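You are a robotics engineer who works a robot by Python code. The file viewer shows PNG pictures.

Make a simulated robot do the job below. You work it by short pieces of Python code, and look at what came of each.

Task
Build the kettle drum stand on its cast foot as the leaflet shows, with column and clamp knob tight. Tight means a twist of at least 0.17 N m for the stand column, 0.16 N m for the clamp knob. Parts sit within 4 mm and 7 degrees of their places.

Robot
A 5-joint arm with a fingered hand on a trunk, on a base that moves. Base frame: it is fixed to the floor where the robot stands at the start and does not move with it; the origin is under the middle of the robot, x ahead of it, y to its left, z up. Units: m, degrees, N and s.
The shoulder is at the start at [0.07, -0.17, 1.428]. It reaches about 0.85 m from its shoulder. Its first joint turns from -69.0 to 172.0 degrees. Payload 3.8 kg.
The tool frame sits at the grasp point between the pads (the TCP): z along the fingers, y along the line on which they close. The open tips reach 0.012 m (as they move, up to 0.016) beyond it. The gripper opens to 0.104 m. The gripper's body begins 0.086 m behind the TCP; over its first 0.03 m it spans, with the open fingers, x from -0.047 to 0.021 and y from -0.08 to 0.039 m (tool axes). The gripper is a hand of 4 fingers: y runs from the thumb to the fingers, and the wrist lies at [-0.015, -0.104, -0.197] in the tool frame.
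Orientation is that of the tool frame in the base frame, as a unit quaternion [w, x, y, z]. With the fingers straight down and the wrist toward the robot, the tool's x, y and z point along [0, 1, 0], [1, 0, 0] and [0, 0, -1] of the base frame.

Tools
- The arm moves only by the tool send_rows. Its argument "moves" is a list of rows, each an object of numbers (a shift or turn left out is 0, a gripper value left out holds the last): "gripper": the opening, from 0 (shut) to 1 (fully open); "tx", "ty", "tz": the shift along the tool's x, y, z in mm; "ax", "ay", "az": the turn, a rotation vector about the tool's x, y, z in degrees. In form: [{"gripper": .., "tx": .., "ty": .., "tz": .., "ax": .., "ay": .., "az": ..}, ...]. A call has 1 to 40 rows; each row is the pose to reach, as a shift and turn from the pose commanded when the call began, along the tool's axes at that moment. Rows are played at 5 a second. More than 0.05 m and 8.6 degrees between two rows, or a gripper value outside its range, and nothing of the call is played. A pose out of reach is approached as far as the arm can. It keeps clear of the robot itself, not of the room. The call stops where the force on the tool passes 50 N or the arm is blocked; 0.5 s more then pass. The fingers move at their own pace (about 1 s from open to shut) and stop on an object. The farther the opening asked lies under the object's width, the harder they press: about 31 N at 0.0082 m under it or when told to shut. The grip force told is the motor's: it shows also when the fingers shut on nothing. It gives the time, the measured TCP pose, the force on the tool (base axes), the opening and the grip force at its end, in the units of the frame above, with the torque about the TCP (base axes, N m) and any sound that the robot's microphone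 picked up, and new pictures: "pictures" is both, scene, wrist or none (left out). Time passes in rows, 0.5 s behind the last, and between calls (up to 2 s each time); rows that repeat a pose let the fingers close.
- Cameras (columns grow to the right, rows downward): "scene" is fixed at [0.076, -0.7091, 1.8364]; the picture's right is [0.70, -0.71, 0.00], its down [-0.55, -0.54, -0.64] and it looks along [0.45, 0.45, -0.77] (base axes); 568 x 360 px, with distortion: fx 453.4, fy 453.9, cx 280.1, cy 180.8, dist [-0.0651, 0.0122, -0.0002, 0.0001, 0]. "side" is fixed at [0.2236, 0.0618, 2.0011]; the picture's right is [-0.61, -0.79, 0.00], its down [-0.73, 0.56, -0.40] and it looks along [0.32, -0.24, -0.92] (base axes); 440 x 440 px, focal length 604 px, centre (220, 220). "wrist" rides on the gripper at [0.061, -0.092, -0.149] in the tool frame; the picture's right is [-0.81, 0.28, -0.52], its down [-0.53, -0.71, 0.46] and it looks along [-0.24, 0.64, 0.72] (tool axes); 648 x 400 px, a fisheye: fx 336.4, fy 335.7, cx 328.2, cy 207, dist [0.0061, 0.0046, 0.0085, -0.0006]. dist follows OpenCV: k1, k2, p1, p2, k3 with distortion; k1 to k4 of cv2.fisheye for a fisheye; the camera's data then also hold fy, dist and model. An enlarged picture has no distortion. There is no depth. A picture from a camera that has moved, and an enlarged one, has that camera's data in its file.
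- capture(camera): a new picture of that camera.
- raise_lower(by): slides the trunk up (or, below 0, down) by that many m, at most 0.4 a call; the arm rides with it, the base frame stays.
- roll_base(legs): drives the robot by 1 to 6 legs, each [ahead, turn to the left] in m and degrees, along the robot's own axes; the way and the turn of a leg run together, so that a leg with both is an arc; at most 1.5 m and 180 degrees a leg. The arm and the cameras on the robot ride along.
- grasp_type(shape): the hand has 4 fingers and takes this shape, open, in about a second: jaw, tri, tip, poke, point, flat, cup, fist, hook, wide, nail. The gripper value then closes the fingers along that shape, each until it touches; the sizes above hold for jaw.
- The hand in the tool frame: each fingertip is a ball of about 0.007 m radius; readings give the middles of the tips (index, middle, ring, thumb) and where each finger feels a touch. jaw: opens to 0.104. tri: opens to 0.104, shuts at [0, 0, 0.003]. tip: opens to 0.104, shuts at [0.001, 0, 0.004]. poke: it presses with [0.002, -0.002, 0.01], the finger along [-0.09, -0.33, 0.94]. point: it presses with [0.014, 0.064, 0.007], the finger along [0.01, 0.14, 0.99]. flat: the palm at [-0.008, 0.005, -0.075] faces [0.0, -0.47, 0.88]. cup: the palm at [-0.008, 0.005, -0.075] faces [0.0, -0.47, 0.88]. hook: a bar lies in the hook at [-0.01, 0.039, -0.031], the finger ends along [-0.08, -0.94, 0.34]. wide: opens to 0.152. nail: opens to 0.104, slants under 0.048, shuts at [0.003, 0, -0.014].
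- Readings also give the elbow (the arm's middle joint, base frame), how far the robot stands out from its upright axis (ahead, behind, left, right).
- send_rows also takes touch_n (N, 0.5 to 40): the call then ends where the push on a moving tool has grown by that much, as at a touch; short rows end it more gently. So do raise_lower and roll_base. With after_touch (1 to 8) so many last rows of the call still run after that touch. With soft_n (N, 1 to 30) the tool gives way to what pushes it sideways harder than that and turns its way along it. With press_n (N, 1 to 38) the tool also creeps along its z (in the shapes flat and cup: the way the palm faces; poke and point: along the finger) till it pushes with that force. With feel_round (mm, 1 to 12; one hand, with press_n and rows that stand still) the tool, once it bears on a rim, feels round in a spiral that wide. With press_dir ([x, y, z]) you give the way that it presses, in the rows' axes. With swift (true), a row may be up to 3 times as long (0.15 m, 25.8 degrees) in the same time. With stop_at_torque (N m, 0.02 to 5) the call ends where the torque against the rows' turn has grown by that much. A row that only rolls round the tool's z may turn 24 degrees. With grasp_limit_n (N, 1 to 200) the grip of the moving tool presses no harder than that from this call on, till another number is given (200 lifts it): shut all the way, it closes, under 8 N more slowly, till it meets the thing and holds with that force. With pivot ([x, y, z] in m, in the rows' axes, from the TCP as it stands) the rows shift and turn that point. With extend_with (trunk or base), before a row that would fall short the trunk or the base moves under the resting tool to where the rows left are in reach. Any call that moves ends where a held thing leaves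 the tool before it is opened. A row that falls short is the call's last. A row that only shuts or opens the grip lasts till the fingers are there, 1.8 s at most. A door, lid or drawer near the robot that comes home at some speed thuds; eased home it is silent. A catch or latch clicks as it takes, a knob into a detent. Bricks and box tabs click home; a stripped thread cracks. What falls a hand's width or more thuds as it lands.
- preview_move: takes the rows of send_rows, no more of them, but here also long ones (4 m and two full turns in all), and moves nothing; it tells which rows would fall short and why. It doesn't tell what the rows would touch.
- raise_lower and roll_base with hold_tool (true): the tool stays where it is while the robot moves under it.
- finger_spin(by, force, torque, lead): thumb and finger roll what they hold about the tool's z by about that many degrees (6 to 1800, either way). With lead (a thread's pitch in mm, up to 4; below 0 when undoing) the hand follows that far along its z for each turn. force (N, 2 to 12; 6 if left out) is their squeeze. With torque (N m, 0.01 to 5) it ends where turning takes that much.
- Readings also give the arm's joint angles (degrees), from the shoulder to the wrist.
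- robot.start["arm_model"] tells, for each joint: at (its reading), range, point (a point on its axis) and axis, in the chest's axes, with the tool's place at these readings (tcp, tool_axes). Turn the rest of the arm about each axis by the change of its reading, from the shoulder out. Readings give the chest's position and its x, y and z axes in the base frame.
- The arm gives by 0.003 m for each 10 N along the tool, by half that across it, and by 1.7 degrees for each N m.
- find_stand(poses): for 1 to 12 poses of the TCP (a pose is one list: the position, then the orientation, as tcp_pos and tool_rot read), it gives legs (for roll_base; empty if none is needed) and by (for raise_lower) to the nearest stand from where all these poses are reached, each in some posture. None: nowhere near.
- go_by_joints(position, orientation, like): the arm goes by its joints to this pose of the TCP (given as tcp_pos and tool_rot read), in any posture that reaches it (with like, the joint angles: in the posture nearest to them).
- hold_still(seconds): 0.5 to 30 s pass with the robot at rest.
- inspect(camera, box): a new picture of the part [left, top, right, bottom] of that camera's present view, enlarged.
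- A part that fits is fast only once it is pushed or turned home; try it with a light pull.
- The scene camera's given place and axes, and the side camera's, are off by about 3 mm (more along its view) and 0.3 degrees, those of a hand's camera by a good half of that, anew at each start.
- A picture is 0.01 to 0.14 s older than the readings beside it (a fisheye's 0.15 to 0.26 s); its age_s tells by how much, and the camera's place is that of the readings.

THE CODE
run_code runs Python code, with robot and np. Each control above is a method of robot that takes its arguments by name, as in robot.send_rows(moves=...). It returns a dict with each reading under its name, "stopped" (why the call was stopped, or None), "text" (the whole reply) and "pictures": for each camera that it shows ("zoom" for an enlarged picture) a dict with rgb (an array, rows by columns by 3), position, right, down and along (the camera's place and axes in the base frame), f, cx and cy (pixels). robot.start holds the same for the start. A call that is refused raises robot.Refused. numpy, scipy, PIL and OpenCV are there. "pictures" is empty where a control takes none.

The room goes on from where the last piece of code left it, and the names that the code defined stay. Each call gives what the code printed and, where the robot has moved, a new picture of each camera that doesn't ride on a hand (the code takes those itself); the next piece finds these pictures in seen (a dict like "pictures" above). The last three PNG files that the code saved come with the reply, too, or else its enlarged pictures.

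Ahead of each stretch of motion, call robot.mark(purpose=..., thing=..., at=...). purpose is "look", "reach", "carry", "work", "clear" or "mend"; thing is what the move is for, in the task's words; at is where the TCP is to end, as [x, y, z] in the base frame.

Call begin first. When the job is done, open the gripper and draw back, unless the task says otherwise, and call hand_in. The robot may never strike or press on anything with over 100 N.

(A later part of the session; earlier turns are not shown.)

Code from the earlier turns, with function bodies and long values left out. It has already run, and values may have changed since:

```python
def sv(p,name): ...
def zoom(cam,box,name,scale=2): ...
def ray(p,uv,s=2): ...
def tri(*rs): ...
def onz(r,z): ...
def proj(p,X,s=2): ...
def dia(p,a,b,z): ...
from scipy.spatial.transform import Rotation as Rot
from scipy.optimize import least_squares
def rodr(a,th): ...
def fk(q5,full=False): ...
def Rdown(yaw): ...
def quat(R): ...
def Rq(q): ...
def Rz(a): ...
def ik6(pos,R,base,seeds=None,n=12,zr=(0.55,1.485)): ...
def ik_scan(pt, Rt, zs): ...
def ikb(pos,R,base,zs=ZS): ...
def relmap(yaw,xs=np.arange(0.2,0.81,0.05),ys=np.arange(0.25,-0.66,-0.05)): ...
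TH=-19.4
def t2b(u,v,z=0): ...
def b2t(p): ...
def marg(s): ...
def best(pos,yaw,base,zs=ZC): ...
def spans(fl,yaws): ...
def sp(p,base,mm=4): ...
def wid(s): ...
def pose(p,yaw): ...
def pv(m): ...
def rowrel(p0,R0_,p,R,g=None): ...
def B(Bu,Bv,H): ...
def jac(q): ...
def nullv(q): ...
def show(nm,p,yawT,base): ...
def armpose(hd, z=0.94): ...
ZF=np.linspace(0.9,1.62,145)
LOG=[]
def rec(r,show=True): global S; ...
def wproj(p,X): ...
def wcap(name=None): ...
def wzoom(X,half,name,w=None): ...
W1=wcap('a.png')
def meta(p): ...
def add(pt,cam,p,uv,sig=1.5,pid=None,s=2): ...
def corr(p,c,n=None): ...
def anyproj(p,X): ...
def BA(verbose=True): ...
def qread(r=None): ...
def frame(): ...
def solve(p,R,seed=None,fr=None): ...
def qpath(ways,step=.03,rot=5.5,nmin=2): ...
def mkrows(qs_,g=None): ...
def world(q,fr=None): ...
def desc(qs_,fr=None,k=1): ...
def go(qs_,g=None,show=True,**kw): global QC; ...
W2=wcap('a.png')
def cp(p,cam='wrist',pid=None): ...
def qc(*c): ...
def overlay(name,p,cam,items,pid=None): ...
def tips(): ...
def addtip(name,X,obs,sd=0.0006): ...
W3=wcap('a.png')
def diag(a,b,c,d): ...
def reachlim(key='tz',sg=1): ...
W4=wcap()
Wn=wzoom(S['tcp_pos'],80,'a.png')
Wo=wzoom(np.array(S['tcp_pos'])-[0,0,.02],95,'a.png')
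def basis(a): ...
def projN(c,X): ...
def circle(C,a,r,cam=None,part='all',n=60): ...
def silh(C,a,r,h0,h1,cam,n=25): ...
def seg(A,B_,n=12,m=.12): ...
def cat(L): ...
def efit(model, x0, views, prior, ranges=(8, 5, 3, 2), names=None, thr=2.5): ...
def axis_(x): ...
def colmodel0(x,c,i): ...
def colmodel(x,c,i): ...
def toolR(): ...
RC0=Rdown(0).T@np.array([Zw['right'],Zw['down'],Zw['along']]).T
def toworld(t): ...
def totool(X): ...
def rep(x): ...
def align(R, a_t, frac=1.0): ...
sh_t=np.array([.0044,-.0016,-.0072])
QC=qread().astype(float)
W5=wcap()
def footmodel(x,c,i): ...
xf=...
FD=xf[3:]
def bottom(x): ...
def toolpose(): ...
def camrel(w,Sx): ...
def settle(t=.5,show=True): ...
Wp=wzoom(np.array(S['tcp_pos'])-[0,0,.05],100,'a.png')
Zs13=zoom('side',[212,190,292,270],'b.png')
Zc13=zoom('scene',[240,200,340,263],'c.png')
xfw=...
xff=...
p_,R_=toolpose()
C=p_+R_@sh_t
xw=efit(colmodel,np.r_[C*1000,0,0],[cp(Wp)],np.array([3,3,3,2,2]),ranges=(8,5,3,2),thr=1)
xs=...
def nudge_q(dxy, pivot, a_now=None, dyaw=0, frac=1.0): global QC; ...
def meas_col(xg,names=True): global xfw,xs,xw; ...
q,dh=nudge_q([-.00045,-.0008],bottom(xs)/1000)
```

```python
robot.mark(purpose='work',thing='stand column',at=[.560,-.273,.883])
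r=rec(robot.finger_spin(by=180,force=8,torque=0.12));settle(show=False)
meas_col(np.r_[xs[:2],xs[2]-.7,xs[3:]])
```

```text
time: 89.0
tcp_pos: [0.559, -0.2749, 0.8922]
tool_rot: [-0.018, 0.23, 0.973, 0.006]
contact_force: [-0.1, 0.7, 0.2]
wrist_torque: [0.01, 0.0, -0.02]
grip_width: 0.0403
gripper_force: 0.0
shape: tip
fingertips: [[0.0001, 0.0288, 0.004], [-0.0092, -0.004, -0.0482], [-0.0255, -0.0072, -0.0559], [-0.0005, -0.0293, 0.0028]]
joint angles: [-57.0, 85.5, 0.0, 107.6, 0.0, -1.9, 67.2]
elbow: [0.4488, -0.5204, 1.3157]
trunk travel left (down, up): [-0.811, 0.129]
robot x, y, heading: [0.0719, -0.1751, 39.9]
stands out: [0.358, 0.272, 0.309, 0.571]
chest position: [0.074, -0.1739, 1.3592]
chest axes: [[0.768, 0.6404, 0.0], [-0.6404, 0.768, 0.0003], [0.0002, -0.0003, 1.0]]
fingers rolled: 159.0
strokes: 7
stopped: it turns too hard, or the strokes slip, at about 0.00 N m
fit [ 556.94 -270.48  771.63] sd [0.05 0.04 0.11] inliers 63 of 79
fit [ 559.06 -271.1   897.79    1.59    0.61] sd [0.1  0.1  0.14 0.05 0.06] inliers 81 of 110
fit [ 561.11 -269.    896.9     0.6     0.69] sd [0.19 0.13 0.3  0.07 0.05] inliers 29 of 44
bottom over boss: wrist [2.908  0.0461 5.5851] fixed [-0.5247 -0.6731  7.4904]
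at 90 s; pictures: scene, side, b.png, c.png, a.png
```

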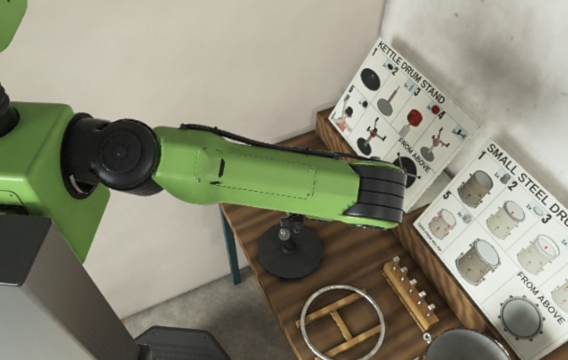

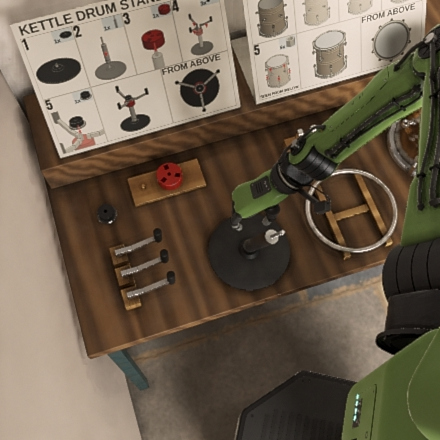

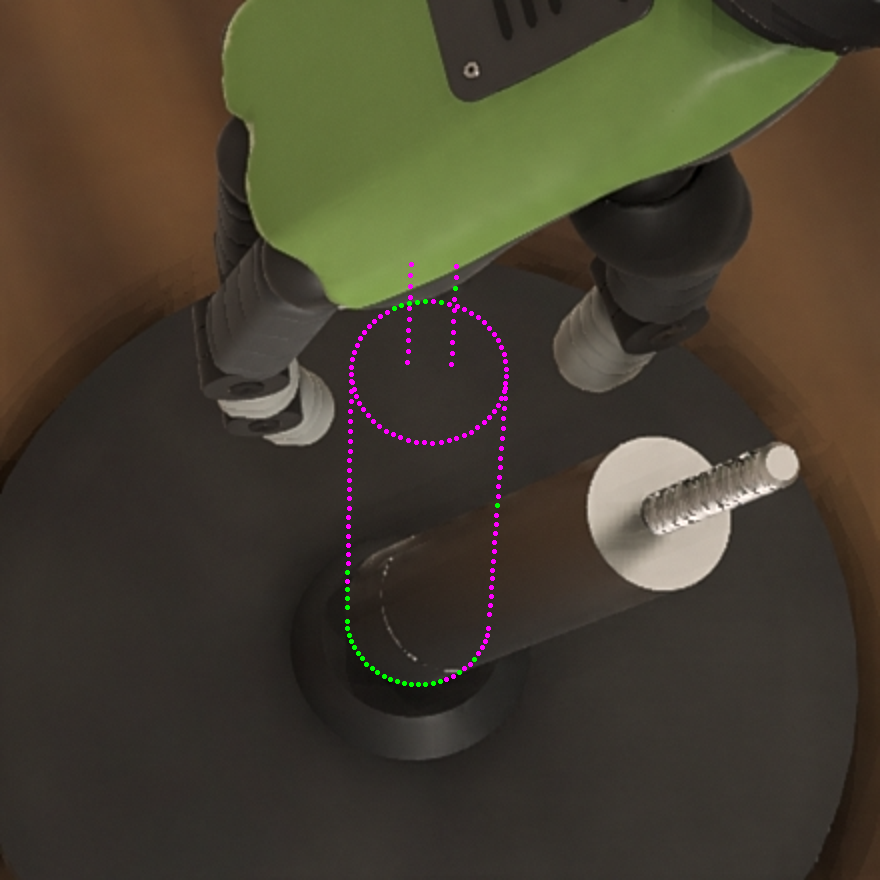

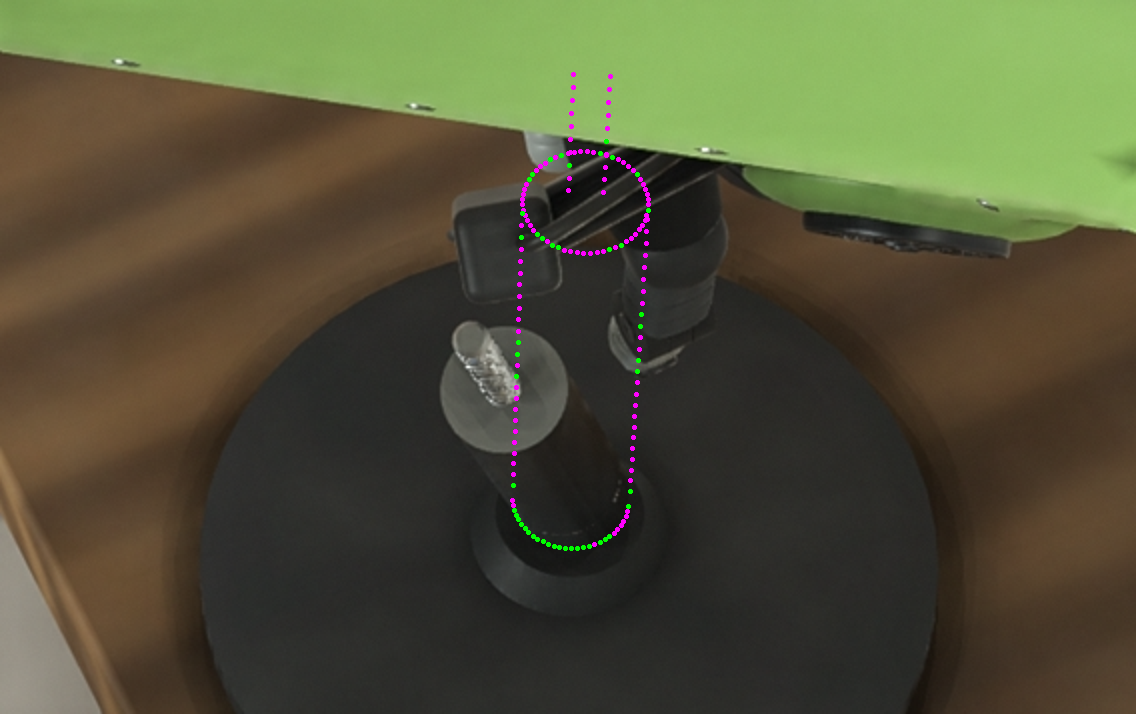

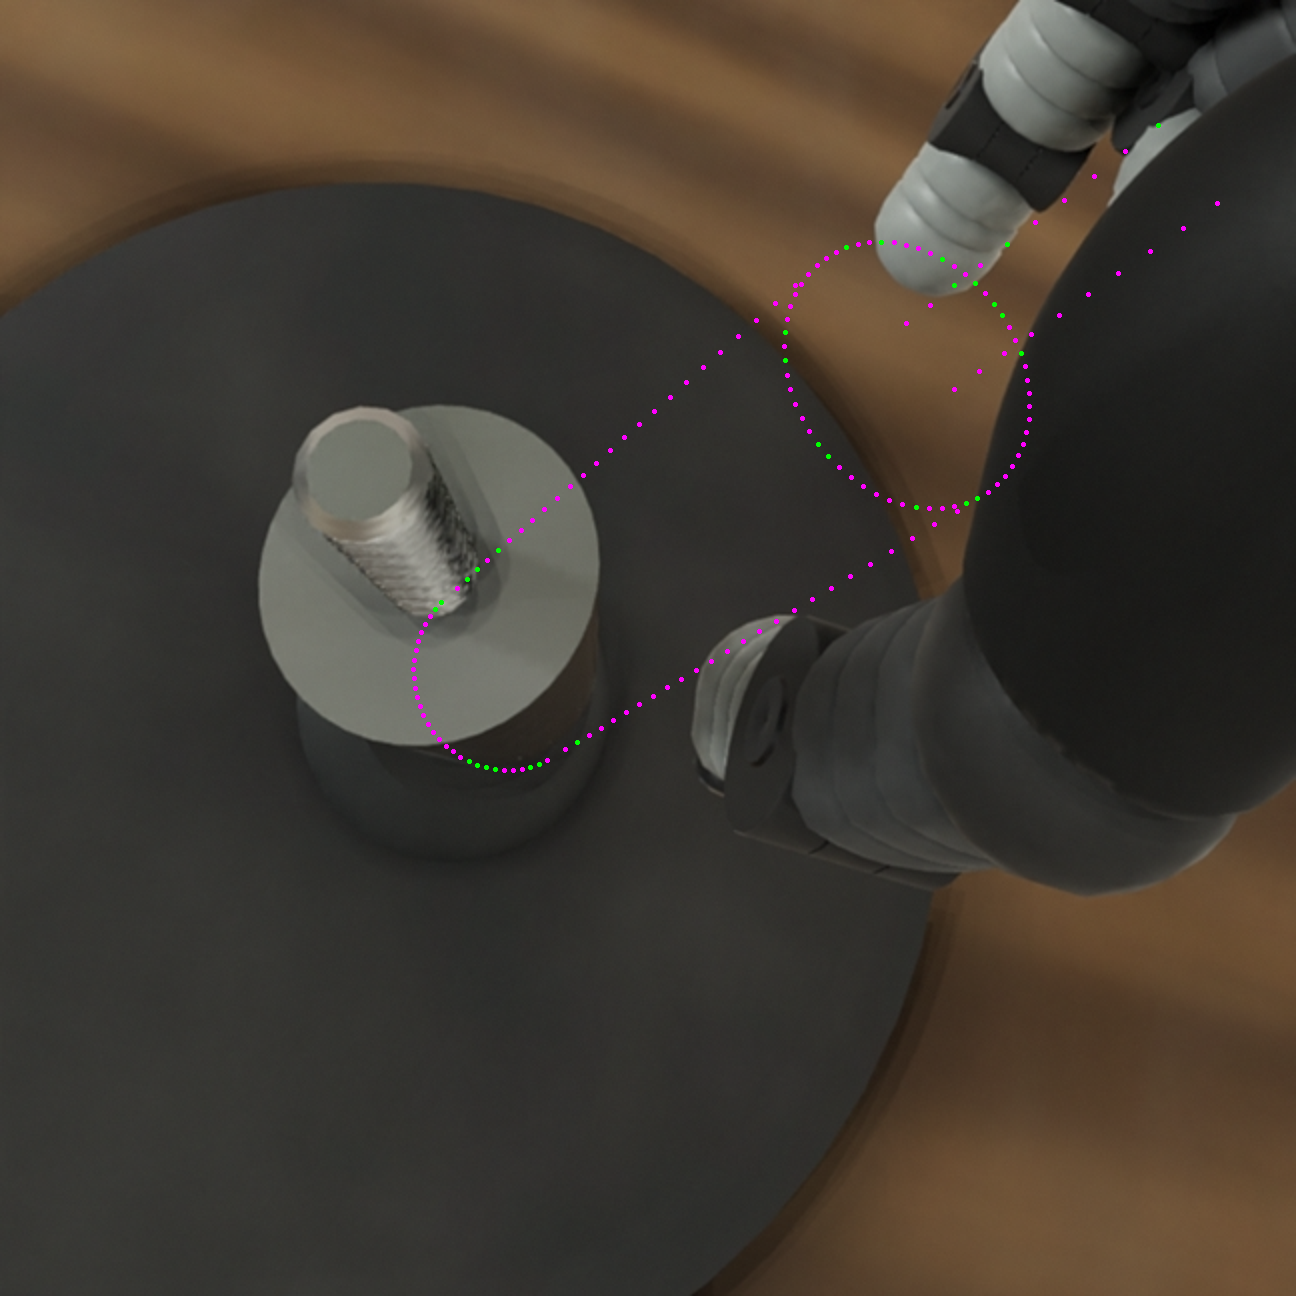

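```python
r=settle(.5)
Wq=wzoom(xff/1000+[0,0,.02],75,'a.png');Za=zoom('side',[222,205,295,278],'b.png');Zb=zoom('scene',[245,210,340,270],'c.png')
Zs_=zoom('side',[212,190,292,270],'d.png');Zc_=zoom('scene',[240,200,340,263],'d.png')
shl,e=tri(ray(cp(Zs_,'side'),(659,513)),ray(cp(Zc_,'scene'),(504,389)));tip_,e2=tri(ray(cp(Zs_,'side'),(782,463)),ray(cp(Zc_,'scene'),(469,339)))
a=tip_-shl;print(shl,e,tip_,e2,np.linalg.norm(a))
xg=np.r_[shl*1000,np.degrees(np.arctan(a[0]/a[2])),np.degrees(np.arctan(a[1]/a[2]))]
xl=efit(colmodel,xg,[cp(Za,'side'),cp(Zb,'scene')],np.array([3,3,3,4,4]),ranges=(10,6,4,3,2),thr=1,names=['b.png','c.png'])
a=axis_(xl[3:5]);a/=np.linalg.norm(a);print('tilt',np.degrees(np.arccos(a[2])),'toward (table hd)',np.degrees(np.arctan2(a[1],a[0]))-TH,'bottom',bottom(xl)-xff)
for h in (4,6,8,10): print(h,bottom(xl)+a*h-xff)
```

```text
time: 90.0
tcp_pos: [0.5592, -0.2748, 0.8923]
tool_rot: [-0.018, 0.23, 0.973, 0.006]
contact_force: [0.3, 0.1, -0.3]
mean force: [-0.14, -0.31, 0.25]
wrist_torque: [0.01, 0.01, 0.0]
grip_width: 0.0403
gripper_force: 0.1
shape: tip
fingertips: [[0.0001, 0.0288, 0.004], [-0.0092, -0.004, -0.0482], [-0.0255, -0.0072, -0.0559], [-0.0005, -0.0293, 0.0028]]
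joint angles: [-57.0, 85.5, 0.0, 107.6, 0.0, -1.9, 67.2]
elbow: [0.4471, -0.5204, 1.322]
trunk travel left (down, up): [-0.811, 0.129]
robot x, y, heading: [0.0719, -0.1751, 39.9]
stands out: [0.358, 0.272, 0.309, 0.571]
chest position: [0.074, -0.1738, 1.3592]
chest axes: [[0.768, 0.6404, 0.0], [-0.6404, 0.768, 0.0003], [0.0002, -0.0002, 1.0]]
[ 0.5146 -0.289   0.8901] [0.05, 0.05] [ 0.4961 -0.2966  0.9382] [0.06, 0.06] 0.052104995389189925
fit [ 514.52 -288.99  889.98  -20.89   -9.03] sd [0.03 0.03 0.07 0.02 0.03] inliers 281 of 295
tilt 22.463504497141628 toward (table hd) -137.99890523237548 bottom [0.49   0.2765 8.7124]
4 [-0.921  -0.3108 12.4089]
6 [-1.6265 -0.6045 14.2571]
8 [-2.332  -0.8982 16.1054]
10 [-3.0375 -1.1919 17.9536]
at 90 s; pictures: scene, side, d.png, b.png, c.png
```

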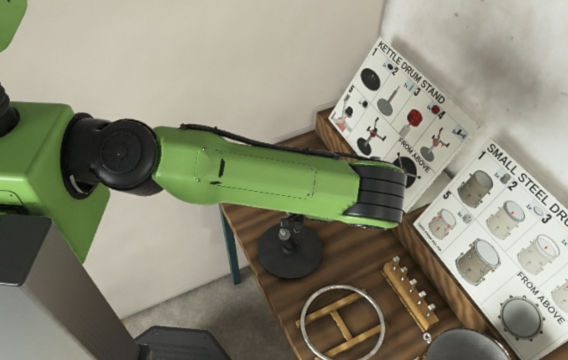

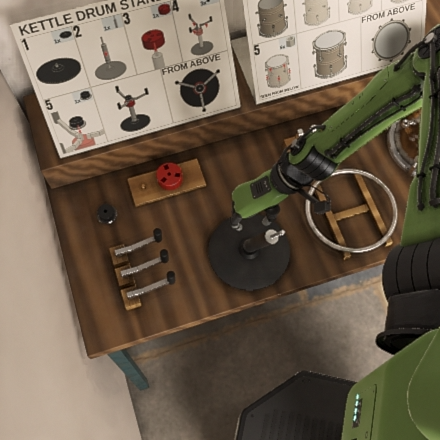

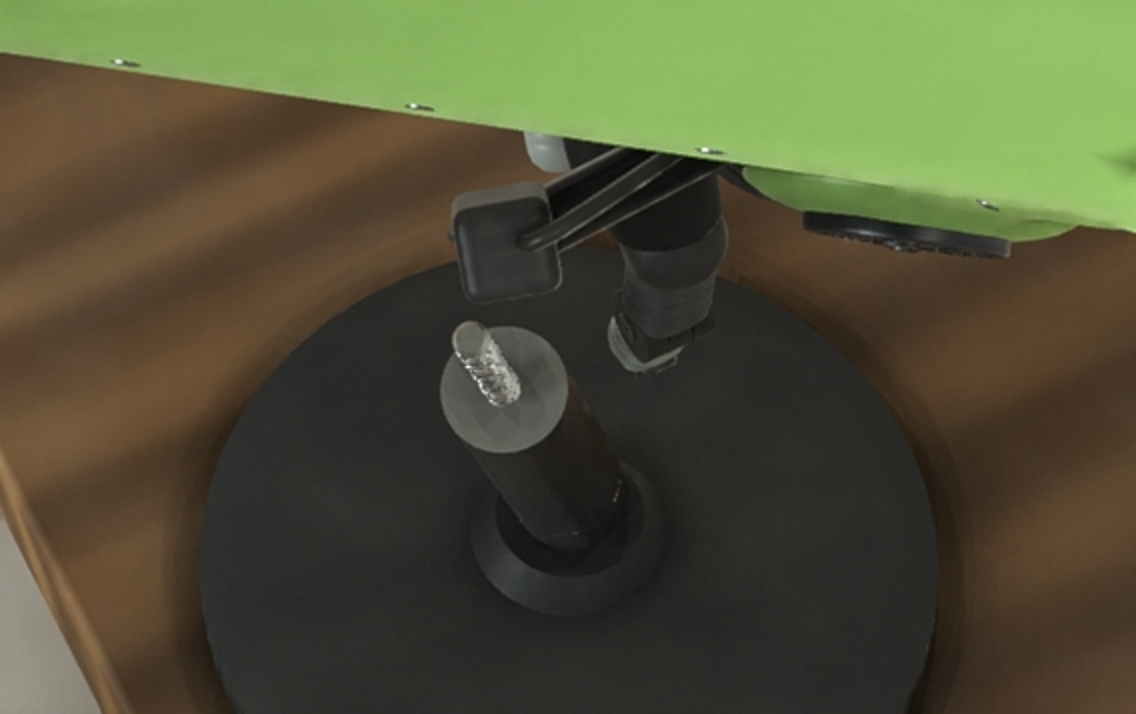

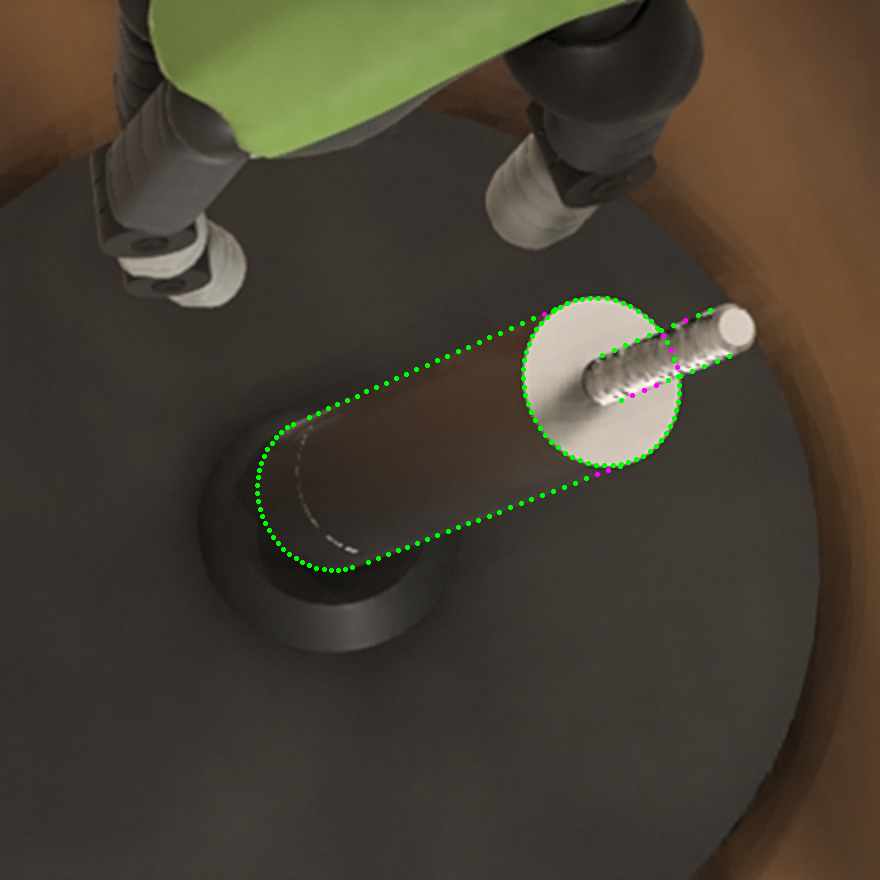

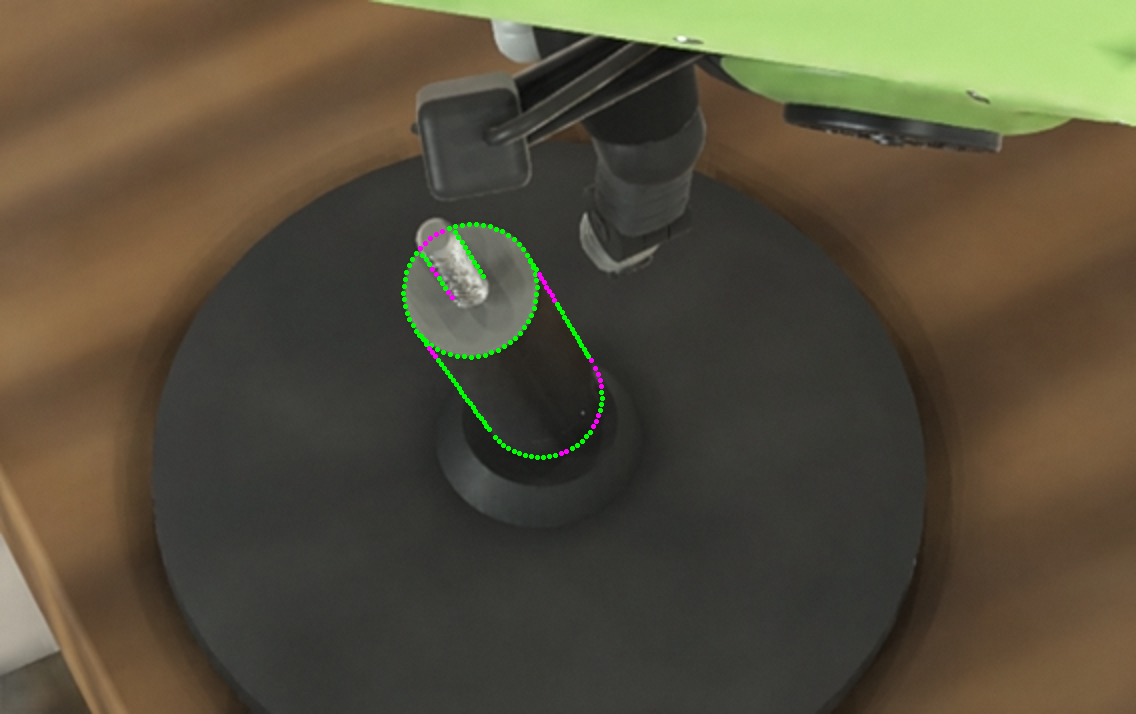

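```python
QC=qread().astype(float);FR=frame();print(FR)
AX=np.r_[xff[:2]/1000,xff[2]/1000]   # boss centre
PIV=AX+[0,0,.0105]
aL=axis_(xl[3:5]);aL/=np.linalg.norm(aL);wv=np.cross([0,0,1.],aL);wv/=np.linalg.norm(wv);thL=np.degrees(np.arccos(aL[2]))
def lean(t): return Rot.from_rotvec(wv*np.radians(t)).as_matrix()
GT=np.array([-.002,0,0])  # column axis in the tool frame for a tri grip
def pose_l(t,hd,tau=None,h=.106):
    R=lean(t if tau is None else tau)@Rdown(TH+hd);return PIV+lean(t)@[0,0,h]-R@GT,R
base=(FR[0][0],FR[0][1],FR[1])
for frac in (1,.5,0):
  print('hand follows',frac)
  for t in (22.5,15,7.5,0):
    o=[]
    for hd in (40,55,70,85,100,115,130):
        p,R=pose_l(t,hd,t*frac);s=[s for s in ikb(p,R,base,ZF) if s[5]>1.05]
        o.append('/'.join('%.3f(%d)'%(x[5],marg(x)) for x in s) or '-')
    print(t,o)
```

```text
(array([ 0.0749, -0.1735,  1.3593]), np.float64(39.82317798938465))
hand follows 1
22.5 ['-', '-', '1.501(30)', '1.431(19)', '1.394(13)', '1.373(8)', '1.361(4)']
15 ['-', '1.563(40)', '1.444(23)', '1.399(15)', '1.376(11)', '1.362(6)', '1.354(3)']
7.5 ['-', '1.430(24)', '1.389(16)', '1.372(12)', '1.361(8)', '1.352(5)', '1.345(1)']
0 ['1.332(14)', '1.351(13)', '1.356(11)', '1.354(8)', '1.347(6)', '1.339(3)', '1.331(1)']
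hand follows 0.5
22.5 ['-', '1.524(33)', '1.426(19)', '1.391(13)', '1.372(8)', '1.360(4)', '1.353(0)']
15 ['-', '1.450(25)', '1.398(16)', '1.378(11)', '1.365(7)', '1.355(4)', '1.349(0)']
7.5 ['1.612(31)', '1.387(18)', '1.374(13)', '1.365(10)', '1.357(7)', '1.348(4)', '1.342(0)']
0 ['1.332(14)', '1.351(13)', '1.356(11)', '1.354(8)', '1.347(6)', '1.339(3)', '1.331(1)']
hand follows 0
22.5 ['1.433(24)', '1.380(14)', '1.373(10)', '1.366(6)', '1.358(3)', '1.350(1)', '-']
15 ['1.377(19)', '1.371(14)', '1.369(10)', '1.364(7)', '1.357(4)', '1.349(2)', '-']
7.5 ['1.349(16)', '1.362(13)', '1.363(10)', '1.360(8)', '1.353(5)', '1.345(3)', '1.338(0)']
0 ['1.332(14)', '1.351(13)', '1.356(11)', '1.354(8)', '1.347(6)', '1.339(3)', '1.331(1)']
at 90 s; pictures: none, as the robot has not moved
```

```python
def solve_tilt(P0,hd,zc,fr,seed,GT=GT):
    # joints that put tool point GT at P0 with heading hd and least tilt, trunk fixed at zc
    o,h=fr;o=np.array([o[0],o[1],zc]);pt=Rz(h).T@(np.array(P0)-o);Rt=Rz(h).T@Rdown(TH+hd)
    def res(q):
        p,R=fk(q);w=np.degrees(Rot.from_matrix(R@Rt.T).as_rotvec());return np.r_[(p+R@GT-pt)*1000*10,w[2]*10,w[:2]]
    s=least_squares(res,seed,method='lm');r=res(s.x);return s.x,np.hypot(r[4],r[5]),r
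for H in (48,52,56,59.3,63):
    fr=(FR[0],H+TH);P0=AX+[0,0,.115];row=[]
    zs={}
    for hd in range(20,141,10):
        s=[s for s in ikb(P0-Rdown(TH+hd)@GT,Rdown(TH+hd),(FR[0][0],FR[0][1],H+TH),ZF) if s[5]>1.05 and s[0]<-44]
        zs[hd]=s[0] if s else None
    print(H,{k:(round(float(v[5]*1000)),round(marg(v))) if v is not None else None for k,v in zs.items()})
    zm=max(v[5] for v in zs.values() if v is not None)
    for dz in (.003,.006):
        out={};
        for rngd in (range(80,141,10),range(70,19,-10)):
            q=zs[80][:5]
            for hd in rngd:
                q,tl,_=solve_tilt(P0,hd,zm-dz,fr,q);out[hd]=round(float(tl),1)
        print('   ',dz,dict(sorted(out.items())))
```

```text
48 {20: None, 30: (1261, 3), 40: (1251, 9), 50: (1257, 12), 60: (1265, 14), 70: (1272, 14), 80: (1275, 14), 90: (1275, 13), 100: (1272, 13), 110: (1267, 12), 120: (1261, 11), 130: (1255, 10), 140: (1251, 8)}
    0.003 {20: 3.5, 30: 1.3, 40: 4.3, 50: 5.3, 60: 3.9, 70: 0.1, 80: 4.5, 90: 9.4, 100: 14.7, 110: 20.3, 120: 25.9, 130: 31.4, 140: 36.5}
    0.006 {20: 3.8, 30: 0.9, 40: 3.8, 50: 4.3, 60: 2.0, 70: 2.4, 80: 7.2, 90: 12.2, 100: 17.4, 110: 22.7, 120: 27.9, 130: 33.1, 140: 37.9}
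52 {20: None, 30: (1271, 5), 40: (1273, 11), 50: (1285, 13), 60: (1295, 13), 70: (1302, 13), 80: (1305, 12), 90: (1304, 11), 100: (1301, 10), 110: (1297, 9), 120: (1292, 7), 130: (1287, 6), 140: (1284, 4)}
    0.003 {20: 5.4, 30: 8.2, 40: 9.0, 50: 7.0, 60: 3.7, 70: 0.2, 80: 4.3, 90: 8.7, 100: 13.5, 110: 18.6, 120: 23.9, 130: 29.0, 140: 33.9}
    0.006 {20: 5.6, 30: 8.3, 40: 8.8, 50: 6.2, 60: 2.0, 70: 2.5, 80: 7.1, 90: 11.7, 100: 16.4, 110: 21.3, 120: 26.2, 130: 31.0, 140: 35.5}
56 {20: None, 30: (1285, 7), 40: (1300, 12), 50: (1316, 13), 60: (1326, 13), 70: (1331, 12), 80: (1332, 10), 90: (1331, 9), 100: (1327, 8), 110: (1322, 6), 120: (1317, 5), 130: (1312, 3), 140: (1309, 1)}
    0.003 {20: 3.4, 30: 4.8, 40: 4.8, 50: 3.5, 60: 1.3, 70: 1.1, 80: 3.4, 90: 2.0, 100: 2.9, 110: 7.3, 120: 8.5, 130: 8.8, 140: 8.3}
    0.006 {20: 3.6, 30: 4.9, 40: 4.6, 50: 2.8, 60: 0.1, 70: 3.0, 80: 6.4, 90: 10.1, 100: 14.1, 110: 18.5, 120: 23.1, 130: 27.7, 140: 32.1}
59.3 {20: None, 30: (1306, 11), 40: (1331, 14), 50: (1346, 14), 60: (1353, 13), 70: (1355, 11), 80: (1354, 10), 90: (1351, 8), 100: (1346, 6), 110: (1341, 5), 120: (1335, 3), 130: (1330, 1), 140: None}
    0.003 {20: 1.6, 30: 2.2, 40: 2.0, 50: 1.0, 60: 0.3, 70: 1.4, 80: 1.5, 90: 1.2, 100: 6.0, 110: 11.6, 120: 17.2, 130: 22.6, 140: 12.5}
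    0.006 {20: 1.7, 30: 2.2, 40: 1.8, 50: 0.5, 60: 1.2, 70: 2.9, 80: 4.2, 90: 1.9, 100: 3.0, 110: 8.3, 120: 13.1, 130: 11.6, 140: 10.7}
63 {20: (1311, 5), 30: None, 40: (1392, 20), 50: (1387, 16), 60: (1385, 14), 70: (1382, 11), 80: (1378, 9), 90: (1372, 7), 100: (1366, 5), 110: (1359, 4), 120: (1353, 2), 130: None, 140: None}
    0.003 {20: 1.1, 30: 0.5, 40: 0.1, 50: 0.2, 60: 0.8, 70: 2.2, 80: 4.9, 90: 9.3, 100: 15.1, 110: 22.0, 120: 29.4, 130: 37.1, 140: 44.8}
    0.006 {20: 1.0, 30: 0.5, 40: 0.2, 50: 0.1, 60: 0.3, 70: 1.4, 80: 3.8, 90: 8.0, 100: 13.7, 110: 20.3, 120: 27.6, 130: 35.2, 140: 42.9}
at 90 s; pictures: none, as the robot has not moved
```

```python
def solve_soft(P0,Rt,fr,seed,GT,wp=(3,3,1.),wr=(1,1,3)):
    o,h=fr;Rh=Rz(h)
    def res(q):
        p,R=fk(q);R=Rh@R;p=o+Rh@p;w=np.degrees(Rot.from_matrix(R@Rt.T).as_rotvec());return np.r_[(p+R@GT-P0)*1000*wp,w*wr]
    s=least_squares(res,seed,method='lm');return s.x,res(s.x)/np.r_[wp,wr]
for zc in (1.3555,1.3525,1.350):
    fr=(np.r_[FR[0][:2],zc],FR[1]);print(zc)
    for rngd in (range(80,121,10),range(70,-61,-10)):
        q=QC
        for hd in rngd:
            q,e=solve_soft(AX+[0,0,.115],Rdown(TH+hd),fr,q,GT);print('  ',hd,np.round(q).astype(int),np.round(e,1))
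robot.mark(purpose='mend',thing='stand column',at=[float(x) for x in pose_l(22.5,128)[0]])
r=rec(robot.grasp_type(shape='tri'))
```

```text
1.3555
   80 [-56  82 111  -8  65] [-0.  -0.1  0.7  0.8 -0.7 -0. ]
   90 [-56  84 108  -1  58] [-0.1 -0.2  2.3  1.4 -2.3 -0.1]
   100 [-58  86 107   4  51] [-0.2 -0.3  4.9  1.3 -4.8 -0.3]
   110 [-60  92 106   7  45] [-0.3 -0.5  8.  -0.4 -6.7 -0.4]
   120 [-64 102 106   9  45] [-0.3 -0.6  9.9 -4.9 -6.5 -0.2]
   70 [-54  79 114 -17  70] [-0.  -0.   0.2  0.4 -0.3 -0. ]
   60 [-52  74 117 -26  74] [-0.  -0.   0.2  0.7 -0.5  0. ]
   50 [-50  68 119 -35  76] [-0.  -0.   0.2  1.2 -1.2  0. ]
   40 [-46  62 122 -45  76] [-0.  -0.   0.1  1.1 -2.   0. ]
   30 [-41  55 123 -55  76] [-0.  -0.  -0.   0.4 -2.2 -0. ]
   20 [-37  49 124 -66  77] [-0.   0.  -0.1 -0.1 -1.4 -0. ]
   10 [-32  45 124 -75  80] [-0.   0.  -0.  -0.  -0.1 -0. ]
   0 [-28  41 124 -83  83] [ 0.  -0.   0.1  0.7  1.1  0. ]
   -10 [-25  38 123 -91  88] [ 0.  -0.   0.2  1.7  2.1  0. ]
   -20 [-21  36 121 -98  93] [ 0.  -0.   0.3  2.7  2.6  0. ]
   -30 [ -17   34  120 -104   99] [ 0.  -0.1  0.3  3.5  2.7  0. ]
   -40 [ -14   32  117 -111  105] [ 0.  -0.1  0.3  3.9  2.5 -0. ]
   -50 [ -10   31  115 -116  112] [ 0.  -0.1  0.2  3.8  2.  -0. ]
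   -60 [  -7   29  111 -121  118] [ 0.  -0.   0.2  3.1  1.3 -0. ]
1.3525
   80 [-57  84 111  -9  67] [ 0.   0.  -0.3 -0.3  0.2  0. ]
   90 [-57  86 108   0  60] [-0.  -0.1  1.1  0.6 -1.  -0.1]
   100 [-58  88 107   5  53] [-0.1 -0.2  3.6  0.5 -3.3 -0.2]
   110 [-60  93 106   8  48] [-0.2 -0.4  6.3 -1.  -5.3 -0.3]
   120 [-64 101 105  10  45] [-0.3 -0.4  7.8 -4.2 -5.9 -0.2]
   70 [-55  81 114 -18  72] [ 0.   0.  -0.3 -0.6  0.3 -0. ]
   60 [-53  76 117 -27  75] [-0.  -0.   0.   0.1 -0.1  0. ]
   50 [-50  70 120 -36  78] [-0.  -0.   0.2  0.9 -0.8  0. ]
   40 [-46  63 122 -45  78] [-0.  -0.   0.1  1.1 -1.8  0. ]
   30 [-42  56 124 -56  78] [-0.  -0.  -0.   0.5 -2.2 -0. ]
   20 [-37  50 125 -66  78] [-0.   0.  -0.1 -0.1 -1.5 -0. ]
   10 [-33  45 125 -75  80] [-0.   0.  -0.  -0.1 -0.3 -0. ]
   0 [-28  41 124 -84  84] [ 0.  -0.   0.1  0.6  1.   0. ]
   -10 [-25  39 123 -91  88] [ 0.  -0.   0.2  1.5  1.9  0. ]
   -20 [-21  36 122 -98  93] [ 0.  -0.   0.2  2.5  2.4  0. ]
   -30 [ -17   34  120 -105   99] [ 0.  -0.1  0.3  3.3  2.6  0. ]
   -40 [ -14   32  118 -111  105] [ 0.  -0.1  0.3  3.8  2.4 -0. ]
   -50 [ -10   31  115 -117  111] [ 0.  -0.1  0.2  3.7  1.9 -0. ]
   -60 [  -7   29  112 -122  118] [ 0.  -0.   0.2  3.   1.3 -0. ]
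1.35
   80 [-57  86 112 -10  69] [ 0.   0.1 -1.3 -1.3  0.8  0. ]
   90 [-58  88 108   0  62] [ 0.   0.  -0.1 -0.   0.1  0. ]
   100 [-59  90 106   6  55] [-0.1 -0.1  2.3  0.1 -2.1 -0.1]
   110 [-61  94 106   9  49] [-0.2 -0.3  4.8 -1.2 -4.2 -0.2]
   120 [-64 101 105  12  45] [-0.2 -0.3  6.2 -3.6 -5.3 -0.2]
   70 [-56  82 115 -19  73] [ 0.   0.1 -0.8 -1.5  0.6 -0. ]
   60 [-54  78 118 -28  77] [ 0.   0.  -0.2 -0.5  0.3 -0. ]
   50 [-51  72 120 -36  79] [-0.  -0.   0.1  0.6 -0.5  0. ]
   40 [-47  64 122 -45  79] [-0.  -0.   0.1  1.1 -1.6  0. ]
   30 [-42  57 124 -56  78] [-0.  -0.  -0.   0.5 -2.2 -0. ]
   20 [-37  50 125 -66  79] [-0.   0.  -0.1 -0.1 -1.7 -0. ]
   10 [-33  46 125 -76  80] [-0.   0.  -0.  -0.2 -0.4 -0. ]
   0 [-29  42 125 -84  84] [ 0.  -0.   0.1  0.5  0.8  0. ]
   -10 [-25  39 124 -92  88] [ 0.  -0.   0.2  1.4  1.7  0. ]
   -20 [-21  36 122 -99  93] [ 0.  -0.   0.2  2.4  2.3  0. ]
   -30 [ -17   34  121 -106   99] [ 0.  -0.1  0.3  3.2  2.5  0. ]
   -40 [ -14   32  118 -112  105] [ 0.  -0.1  0.2  3.6  2.3 -0. ]
   -50 [ -10   31  115 -117  111] [ 0.  -0.1  0.2  3.6  1.8 -0. ]
   -60 [  -7   29  112 -122  118] [ 0.  -0.   0.1  2.9  1.2 -0. ]
time: 90.9
tcp_pos: [0.5591, -0.2749, 0.8922]
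tool_rot: [-0.018, 0.23, 0.973, 0.006]
contact_force: [0.2, -0.1, 0.1]
wrist_torque: [0.04, -0.02, -0.03]
grip_width: 0.0952
gripper_force: 0.0
shape: tri
fingertips: [[0.0062, 0.0582, 0.003], [-0.0081, 0.0521, 0.0041], [-0.0255, -0.0072, -0.0559], [0.0005, -0.0601, 0.0018]]
joint angles: [-57.0, 85.5, 0.0, 107.6, 0.0, -1.9, 67.2]
elbow: [0.4471, -0.5204, 1.322]
trunk travel left (down, up): [-0.811, 0.129]
robot x, y, heading: [0.0719, -0.1751, 39.9]
stands out: [0.383, 0.272, 0.309, 0.571]
chest position: [0.074, -0.1738, 1.3592]
chest axes: [[0.768, 0.6404, 0.0], [-0.6404, 0.768, 0.0003], [0.0002, -0.0002, 1.0]]
at 91 s; pictures: scene, side
```

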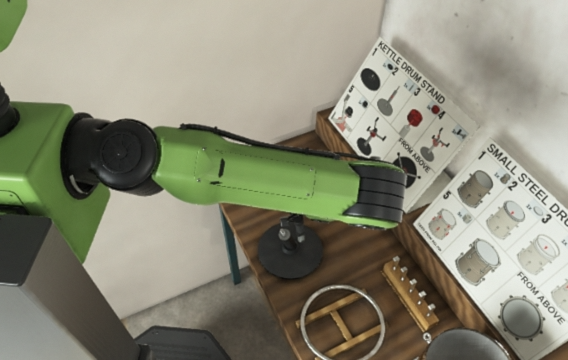

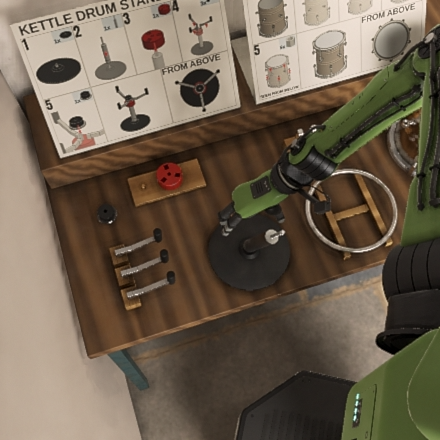

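```python
GT=np.array([-.0005,-.001,0])
QC=qread().astype(float);FR=frame()
p,R=pose_l(thL,127);Pg=PIV+aL*.106
q1,e=solve_soft(Pg,R,FR,[-62,105,100,15,50],GT);print(q1,e)
path=qpath([q1],step=.012,rot=5)
shL=xl[:3]/1000;rtL=shL+aL*.052
def hand_caps():
    return [([0,-.06,.002],[0,-.063,-.02],.009),([0,-.063,-.02],[0,-.058,-.045],.011),([0,-.058,-.045],[-.002,-.03,-.09],.018),([.006,.058,.003],[.01,.062,-.04],.009),([-.008,.052,.004],[-.008,.06,-.04],.009),([-.0255,-.007,-.056],[-.026,.005,-.035],.009),([-.026,.005,-.035],[-.027,.035,-.04],.009),([.005,-.02,-.105],[.005,.025,-.085],.018)]
def segd(a,b,c,d):
    t=np.linspace(0,1,25)[:,None];A=a+(b-a)*t;C=c+(d-c)*t;return np.linalg.norm(A[:,None]-C[None],axis=2).min()
for q in path:
    p,R=world(q,FR);s_=R.T@(shL-p);t_=R.T@(rtL-p);b_=R.T@(PIV-p)
    dm=min(min(segd(np.array(a),np.array(b),s_,b_)-r_-.014,segd(np.array(a),np.array(b),s_,t_)-r_-.004) for a,b,r_ in hand_caps())
    print(np.round(q).astype(int),np.round(s_*1000),np.round(t_*1000),round(dm*1000))
print(pv(mkrows(path,.55)))
```

```text
[-61.0407  79.4714 106.0848  13.2512  12.2483] [ 0.0413  0.0804 -1.5059  0.0608  1.4788  0.1368]
[-57  85 108  -1  65] [ 33. -29.   2.] [ 48. -44. -46.] 22
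[-57  85 107   0  61] [ 32. -26.  -1.] [ 47. -39. -49.] 24
[-58  84 107   1  57] [ 31. -21.  -3.] [ 45. -33. -52.] 27
[-58  84 107   2  53] [ 29. -16.  -6.] [ 42. -27. -55.] 26
[-58  83 107   3  48] [ 26. -12.  -8.] [ 38. -21. -58.] 24
[-59  83 107   5  42] [ 22.  -8. -11.] [ 34. -16. -61.] 23
[-59  82 107   6  37] [ 19.  -5. -12.] [ 29. -11. -63.] 20
[-60  82 107   8  32] [ 14.  -2. -14.] [ 23.  -7. -65.] 14
[-60  81 106   9  27] [ 10.  -1. -14.] [ 17.  -4. -66.] 10
[-60  81 106  11  22] [  7.  -0. -14.] [ 12.  -2. -66.] 7
[-61  80 106  12  18] [  4.  -0. -14.] [  7.  -1. -66.] 6
[-61  80 106  13  15] [  1.  -0. -14.] [  3.  -1. -66.] 6
[-61  79 106  13  12] [ -1.  -1. -13.] [  1.  -0. -65.] 7
every row is in reach
at 91 s; pictures: scene, side
```

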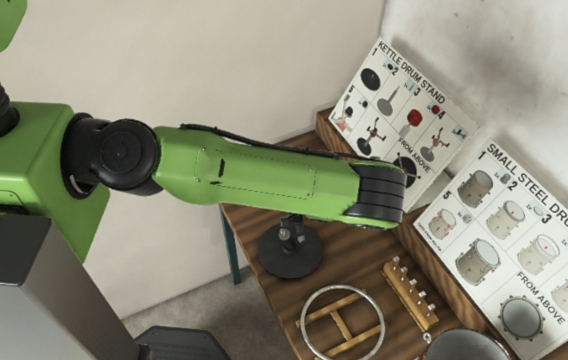

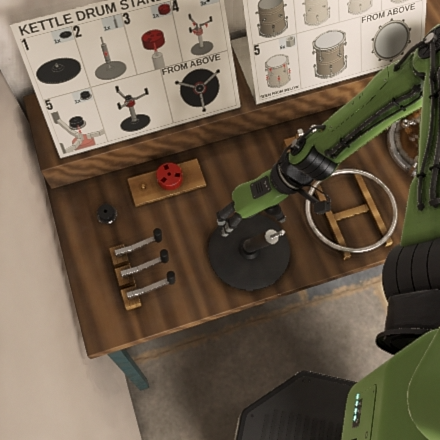

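```python
p,R=pose_l(thL-1,131);Pg=PIV+aL*.110
q1,e=solve_soft(Pg,R,FR,q1,GT);print(q1,e)
path=qpath([q1],step=.012,rot=5)
p,R=world(q1,FR);print(R.T@(shL-p),R.T@(rtL-p))
rows=mkrows(path);n=len(rows)
for i,w in enumerate(rows): w['gripper']=float(np.interp(i,[0,n*.55,n-1],[.92,.9,.52]))
r=rec(robot.send_rows(moves=rows,touch_n=4));QC=path[-1];settle(show=False)
Wq=wzoom(np.array(S['tcp_pos']),100,'a.png');Za=zoom('side',[222,195,312,285],'b.png')
p_,R_=toolpose()
xw=efit(colmodel,xl,[cp(Wq)],np.array([3,3,3,3,3]),ranges=(14,8,5,3,2),thr=1,names=['a.png'])
a=axis_(xw[3:5]);a/=np.linalg.norm(a);print('in tool',R_.T@(xw[:3]/1000-p_),R_.T@a)
```

```text
[-62.5696  83.3191 105.7986  15.0075  12.6353] [ 0.0587  0.1107 -2.1685  0.4793  2.0802  0.1736]
[-0.0006 -0.0008 -0.0099] [ 0.0019  0.0003 -0.0618]
time: 95.0
tcp_pos: [0.5171, -0.2869, 0.8789]
tool_rot: [0.165, -0.184, 0.968, 0.046]
contact_force: [0.2, -0.6, 0.8]
wrist_torque: [0.0, 0.0, -0.03]
grip_width: 0.0541
gripper_force: 0.1
shape: tri
fingertips: [[0.0077, 0.0338, 0.0032], [-0.0096, 0.0344, 0.0041], [-0.025, -0.0071, -0.0552], [-0.0002, -0.0352, 0.0026]]
joint angles: [-62.5, 83.4, 0.0, 105.6, 0.0, 15.1, 12.7]
elbow: [0.4343, -0.5324, 1.3133]
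joints allow a turn about the tool's z of: [0.0, -10.0]
trunk travel left (down, up): [-0.811, 0.129]
robot x, y, heading: [0.0719, -0.1751, 39.9]
stands out: [0.304, 0.272, 0.309, 0.57]
chest position: [0.0741, -0.1738, 1.3592]
chest axes: [[0.768, 0.6404, 0.0], [-0.6404, 0.768, 0.0003], [0.0002, -0.0002, 1.0]]
fit [ 513.57 -289.3   888.86  -20.9    -9.07] sd [0.07 0.14 0.14 0.02 0.04] inliers 109 of 115
in tool [-0.001   0.0009 -0.0101] [ 0.049   0.0203 -0.9986]
at 96 s; pictures: scene, side, b.png, a.png
```

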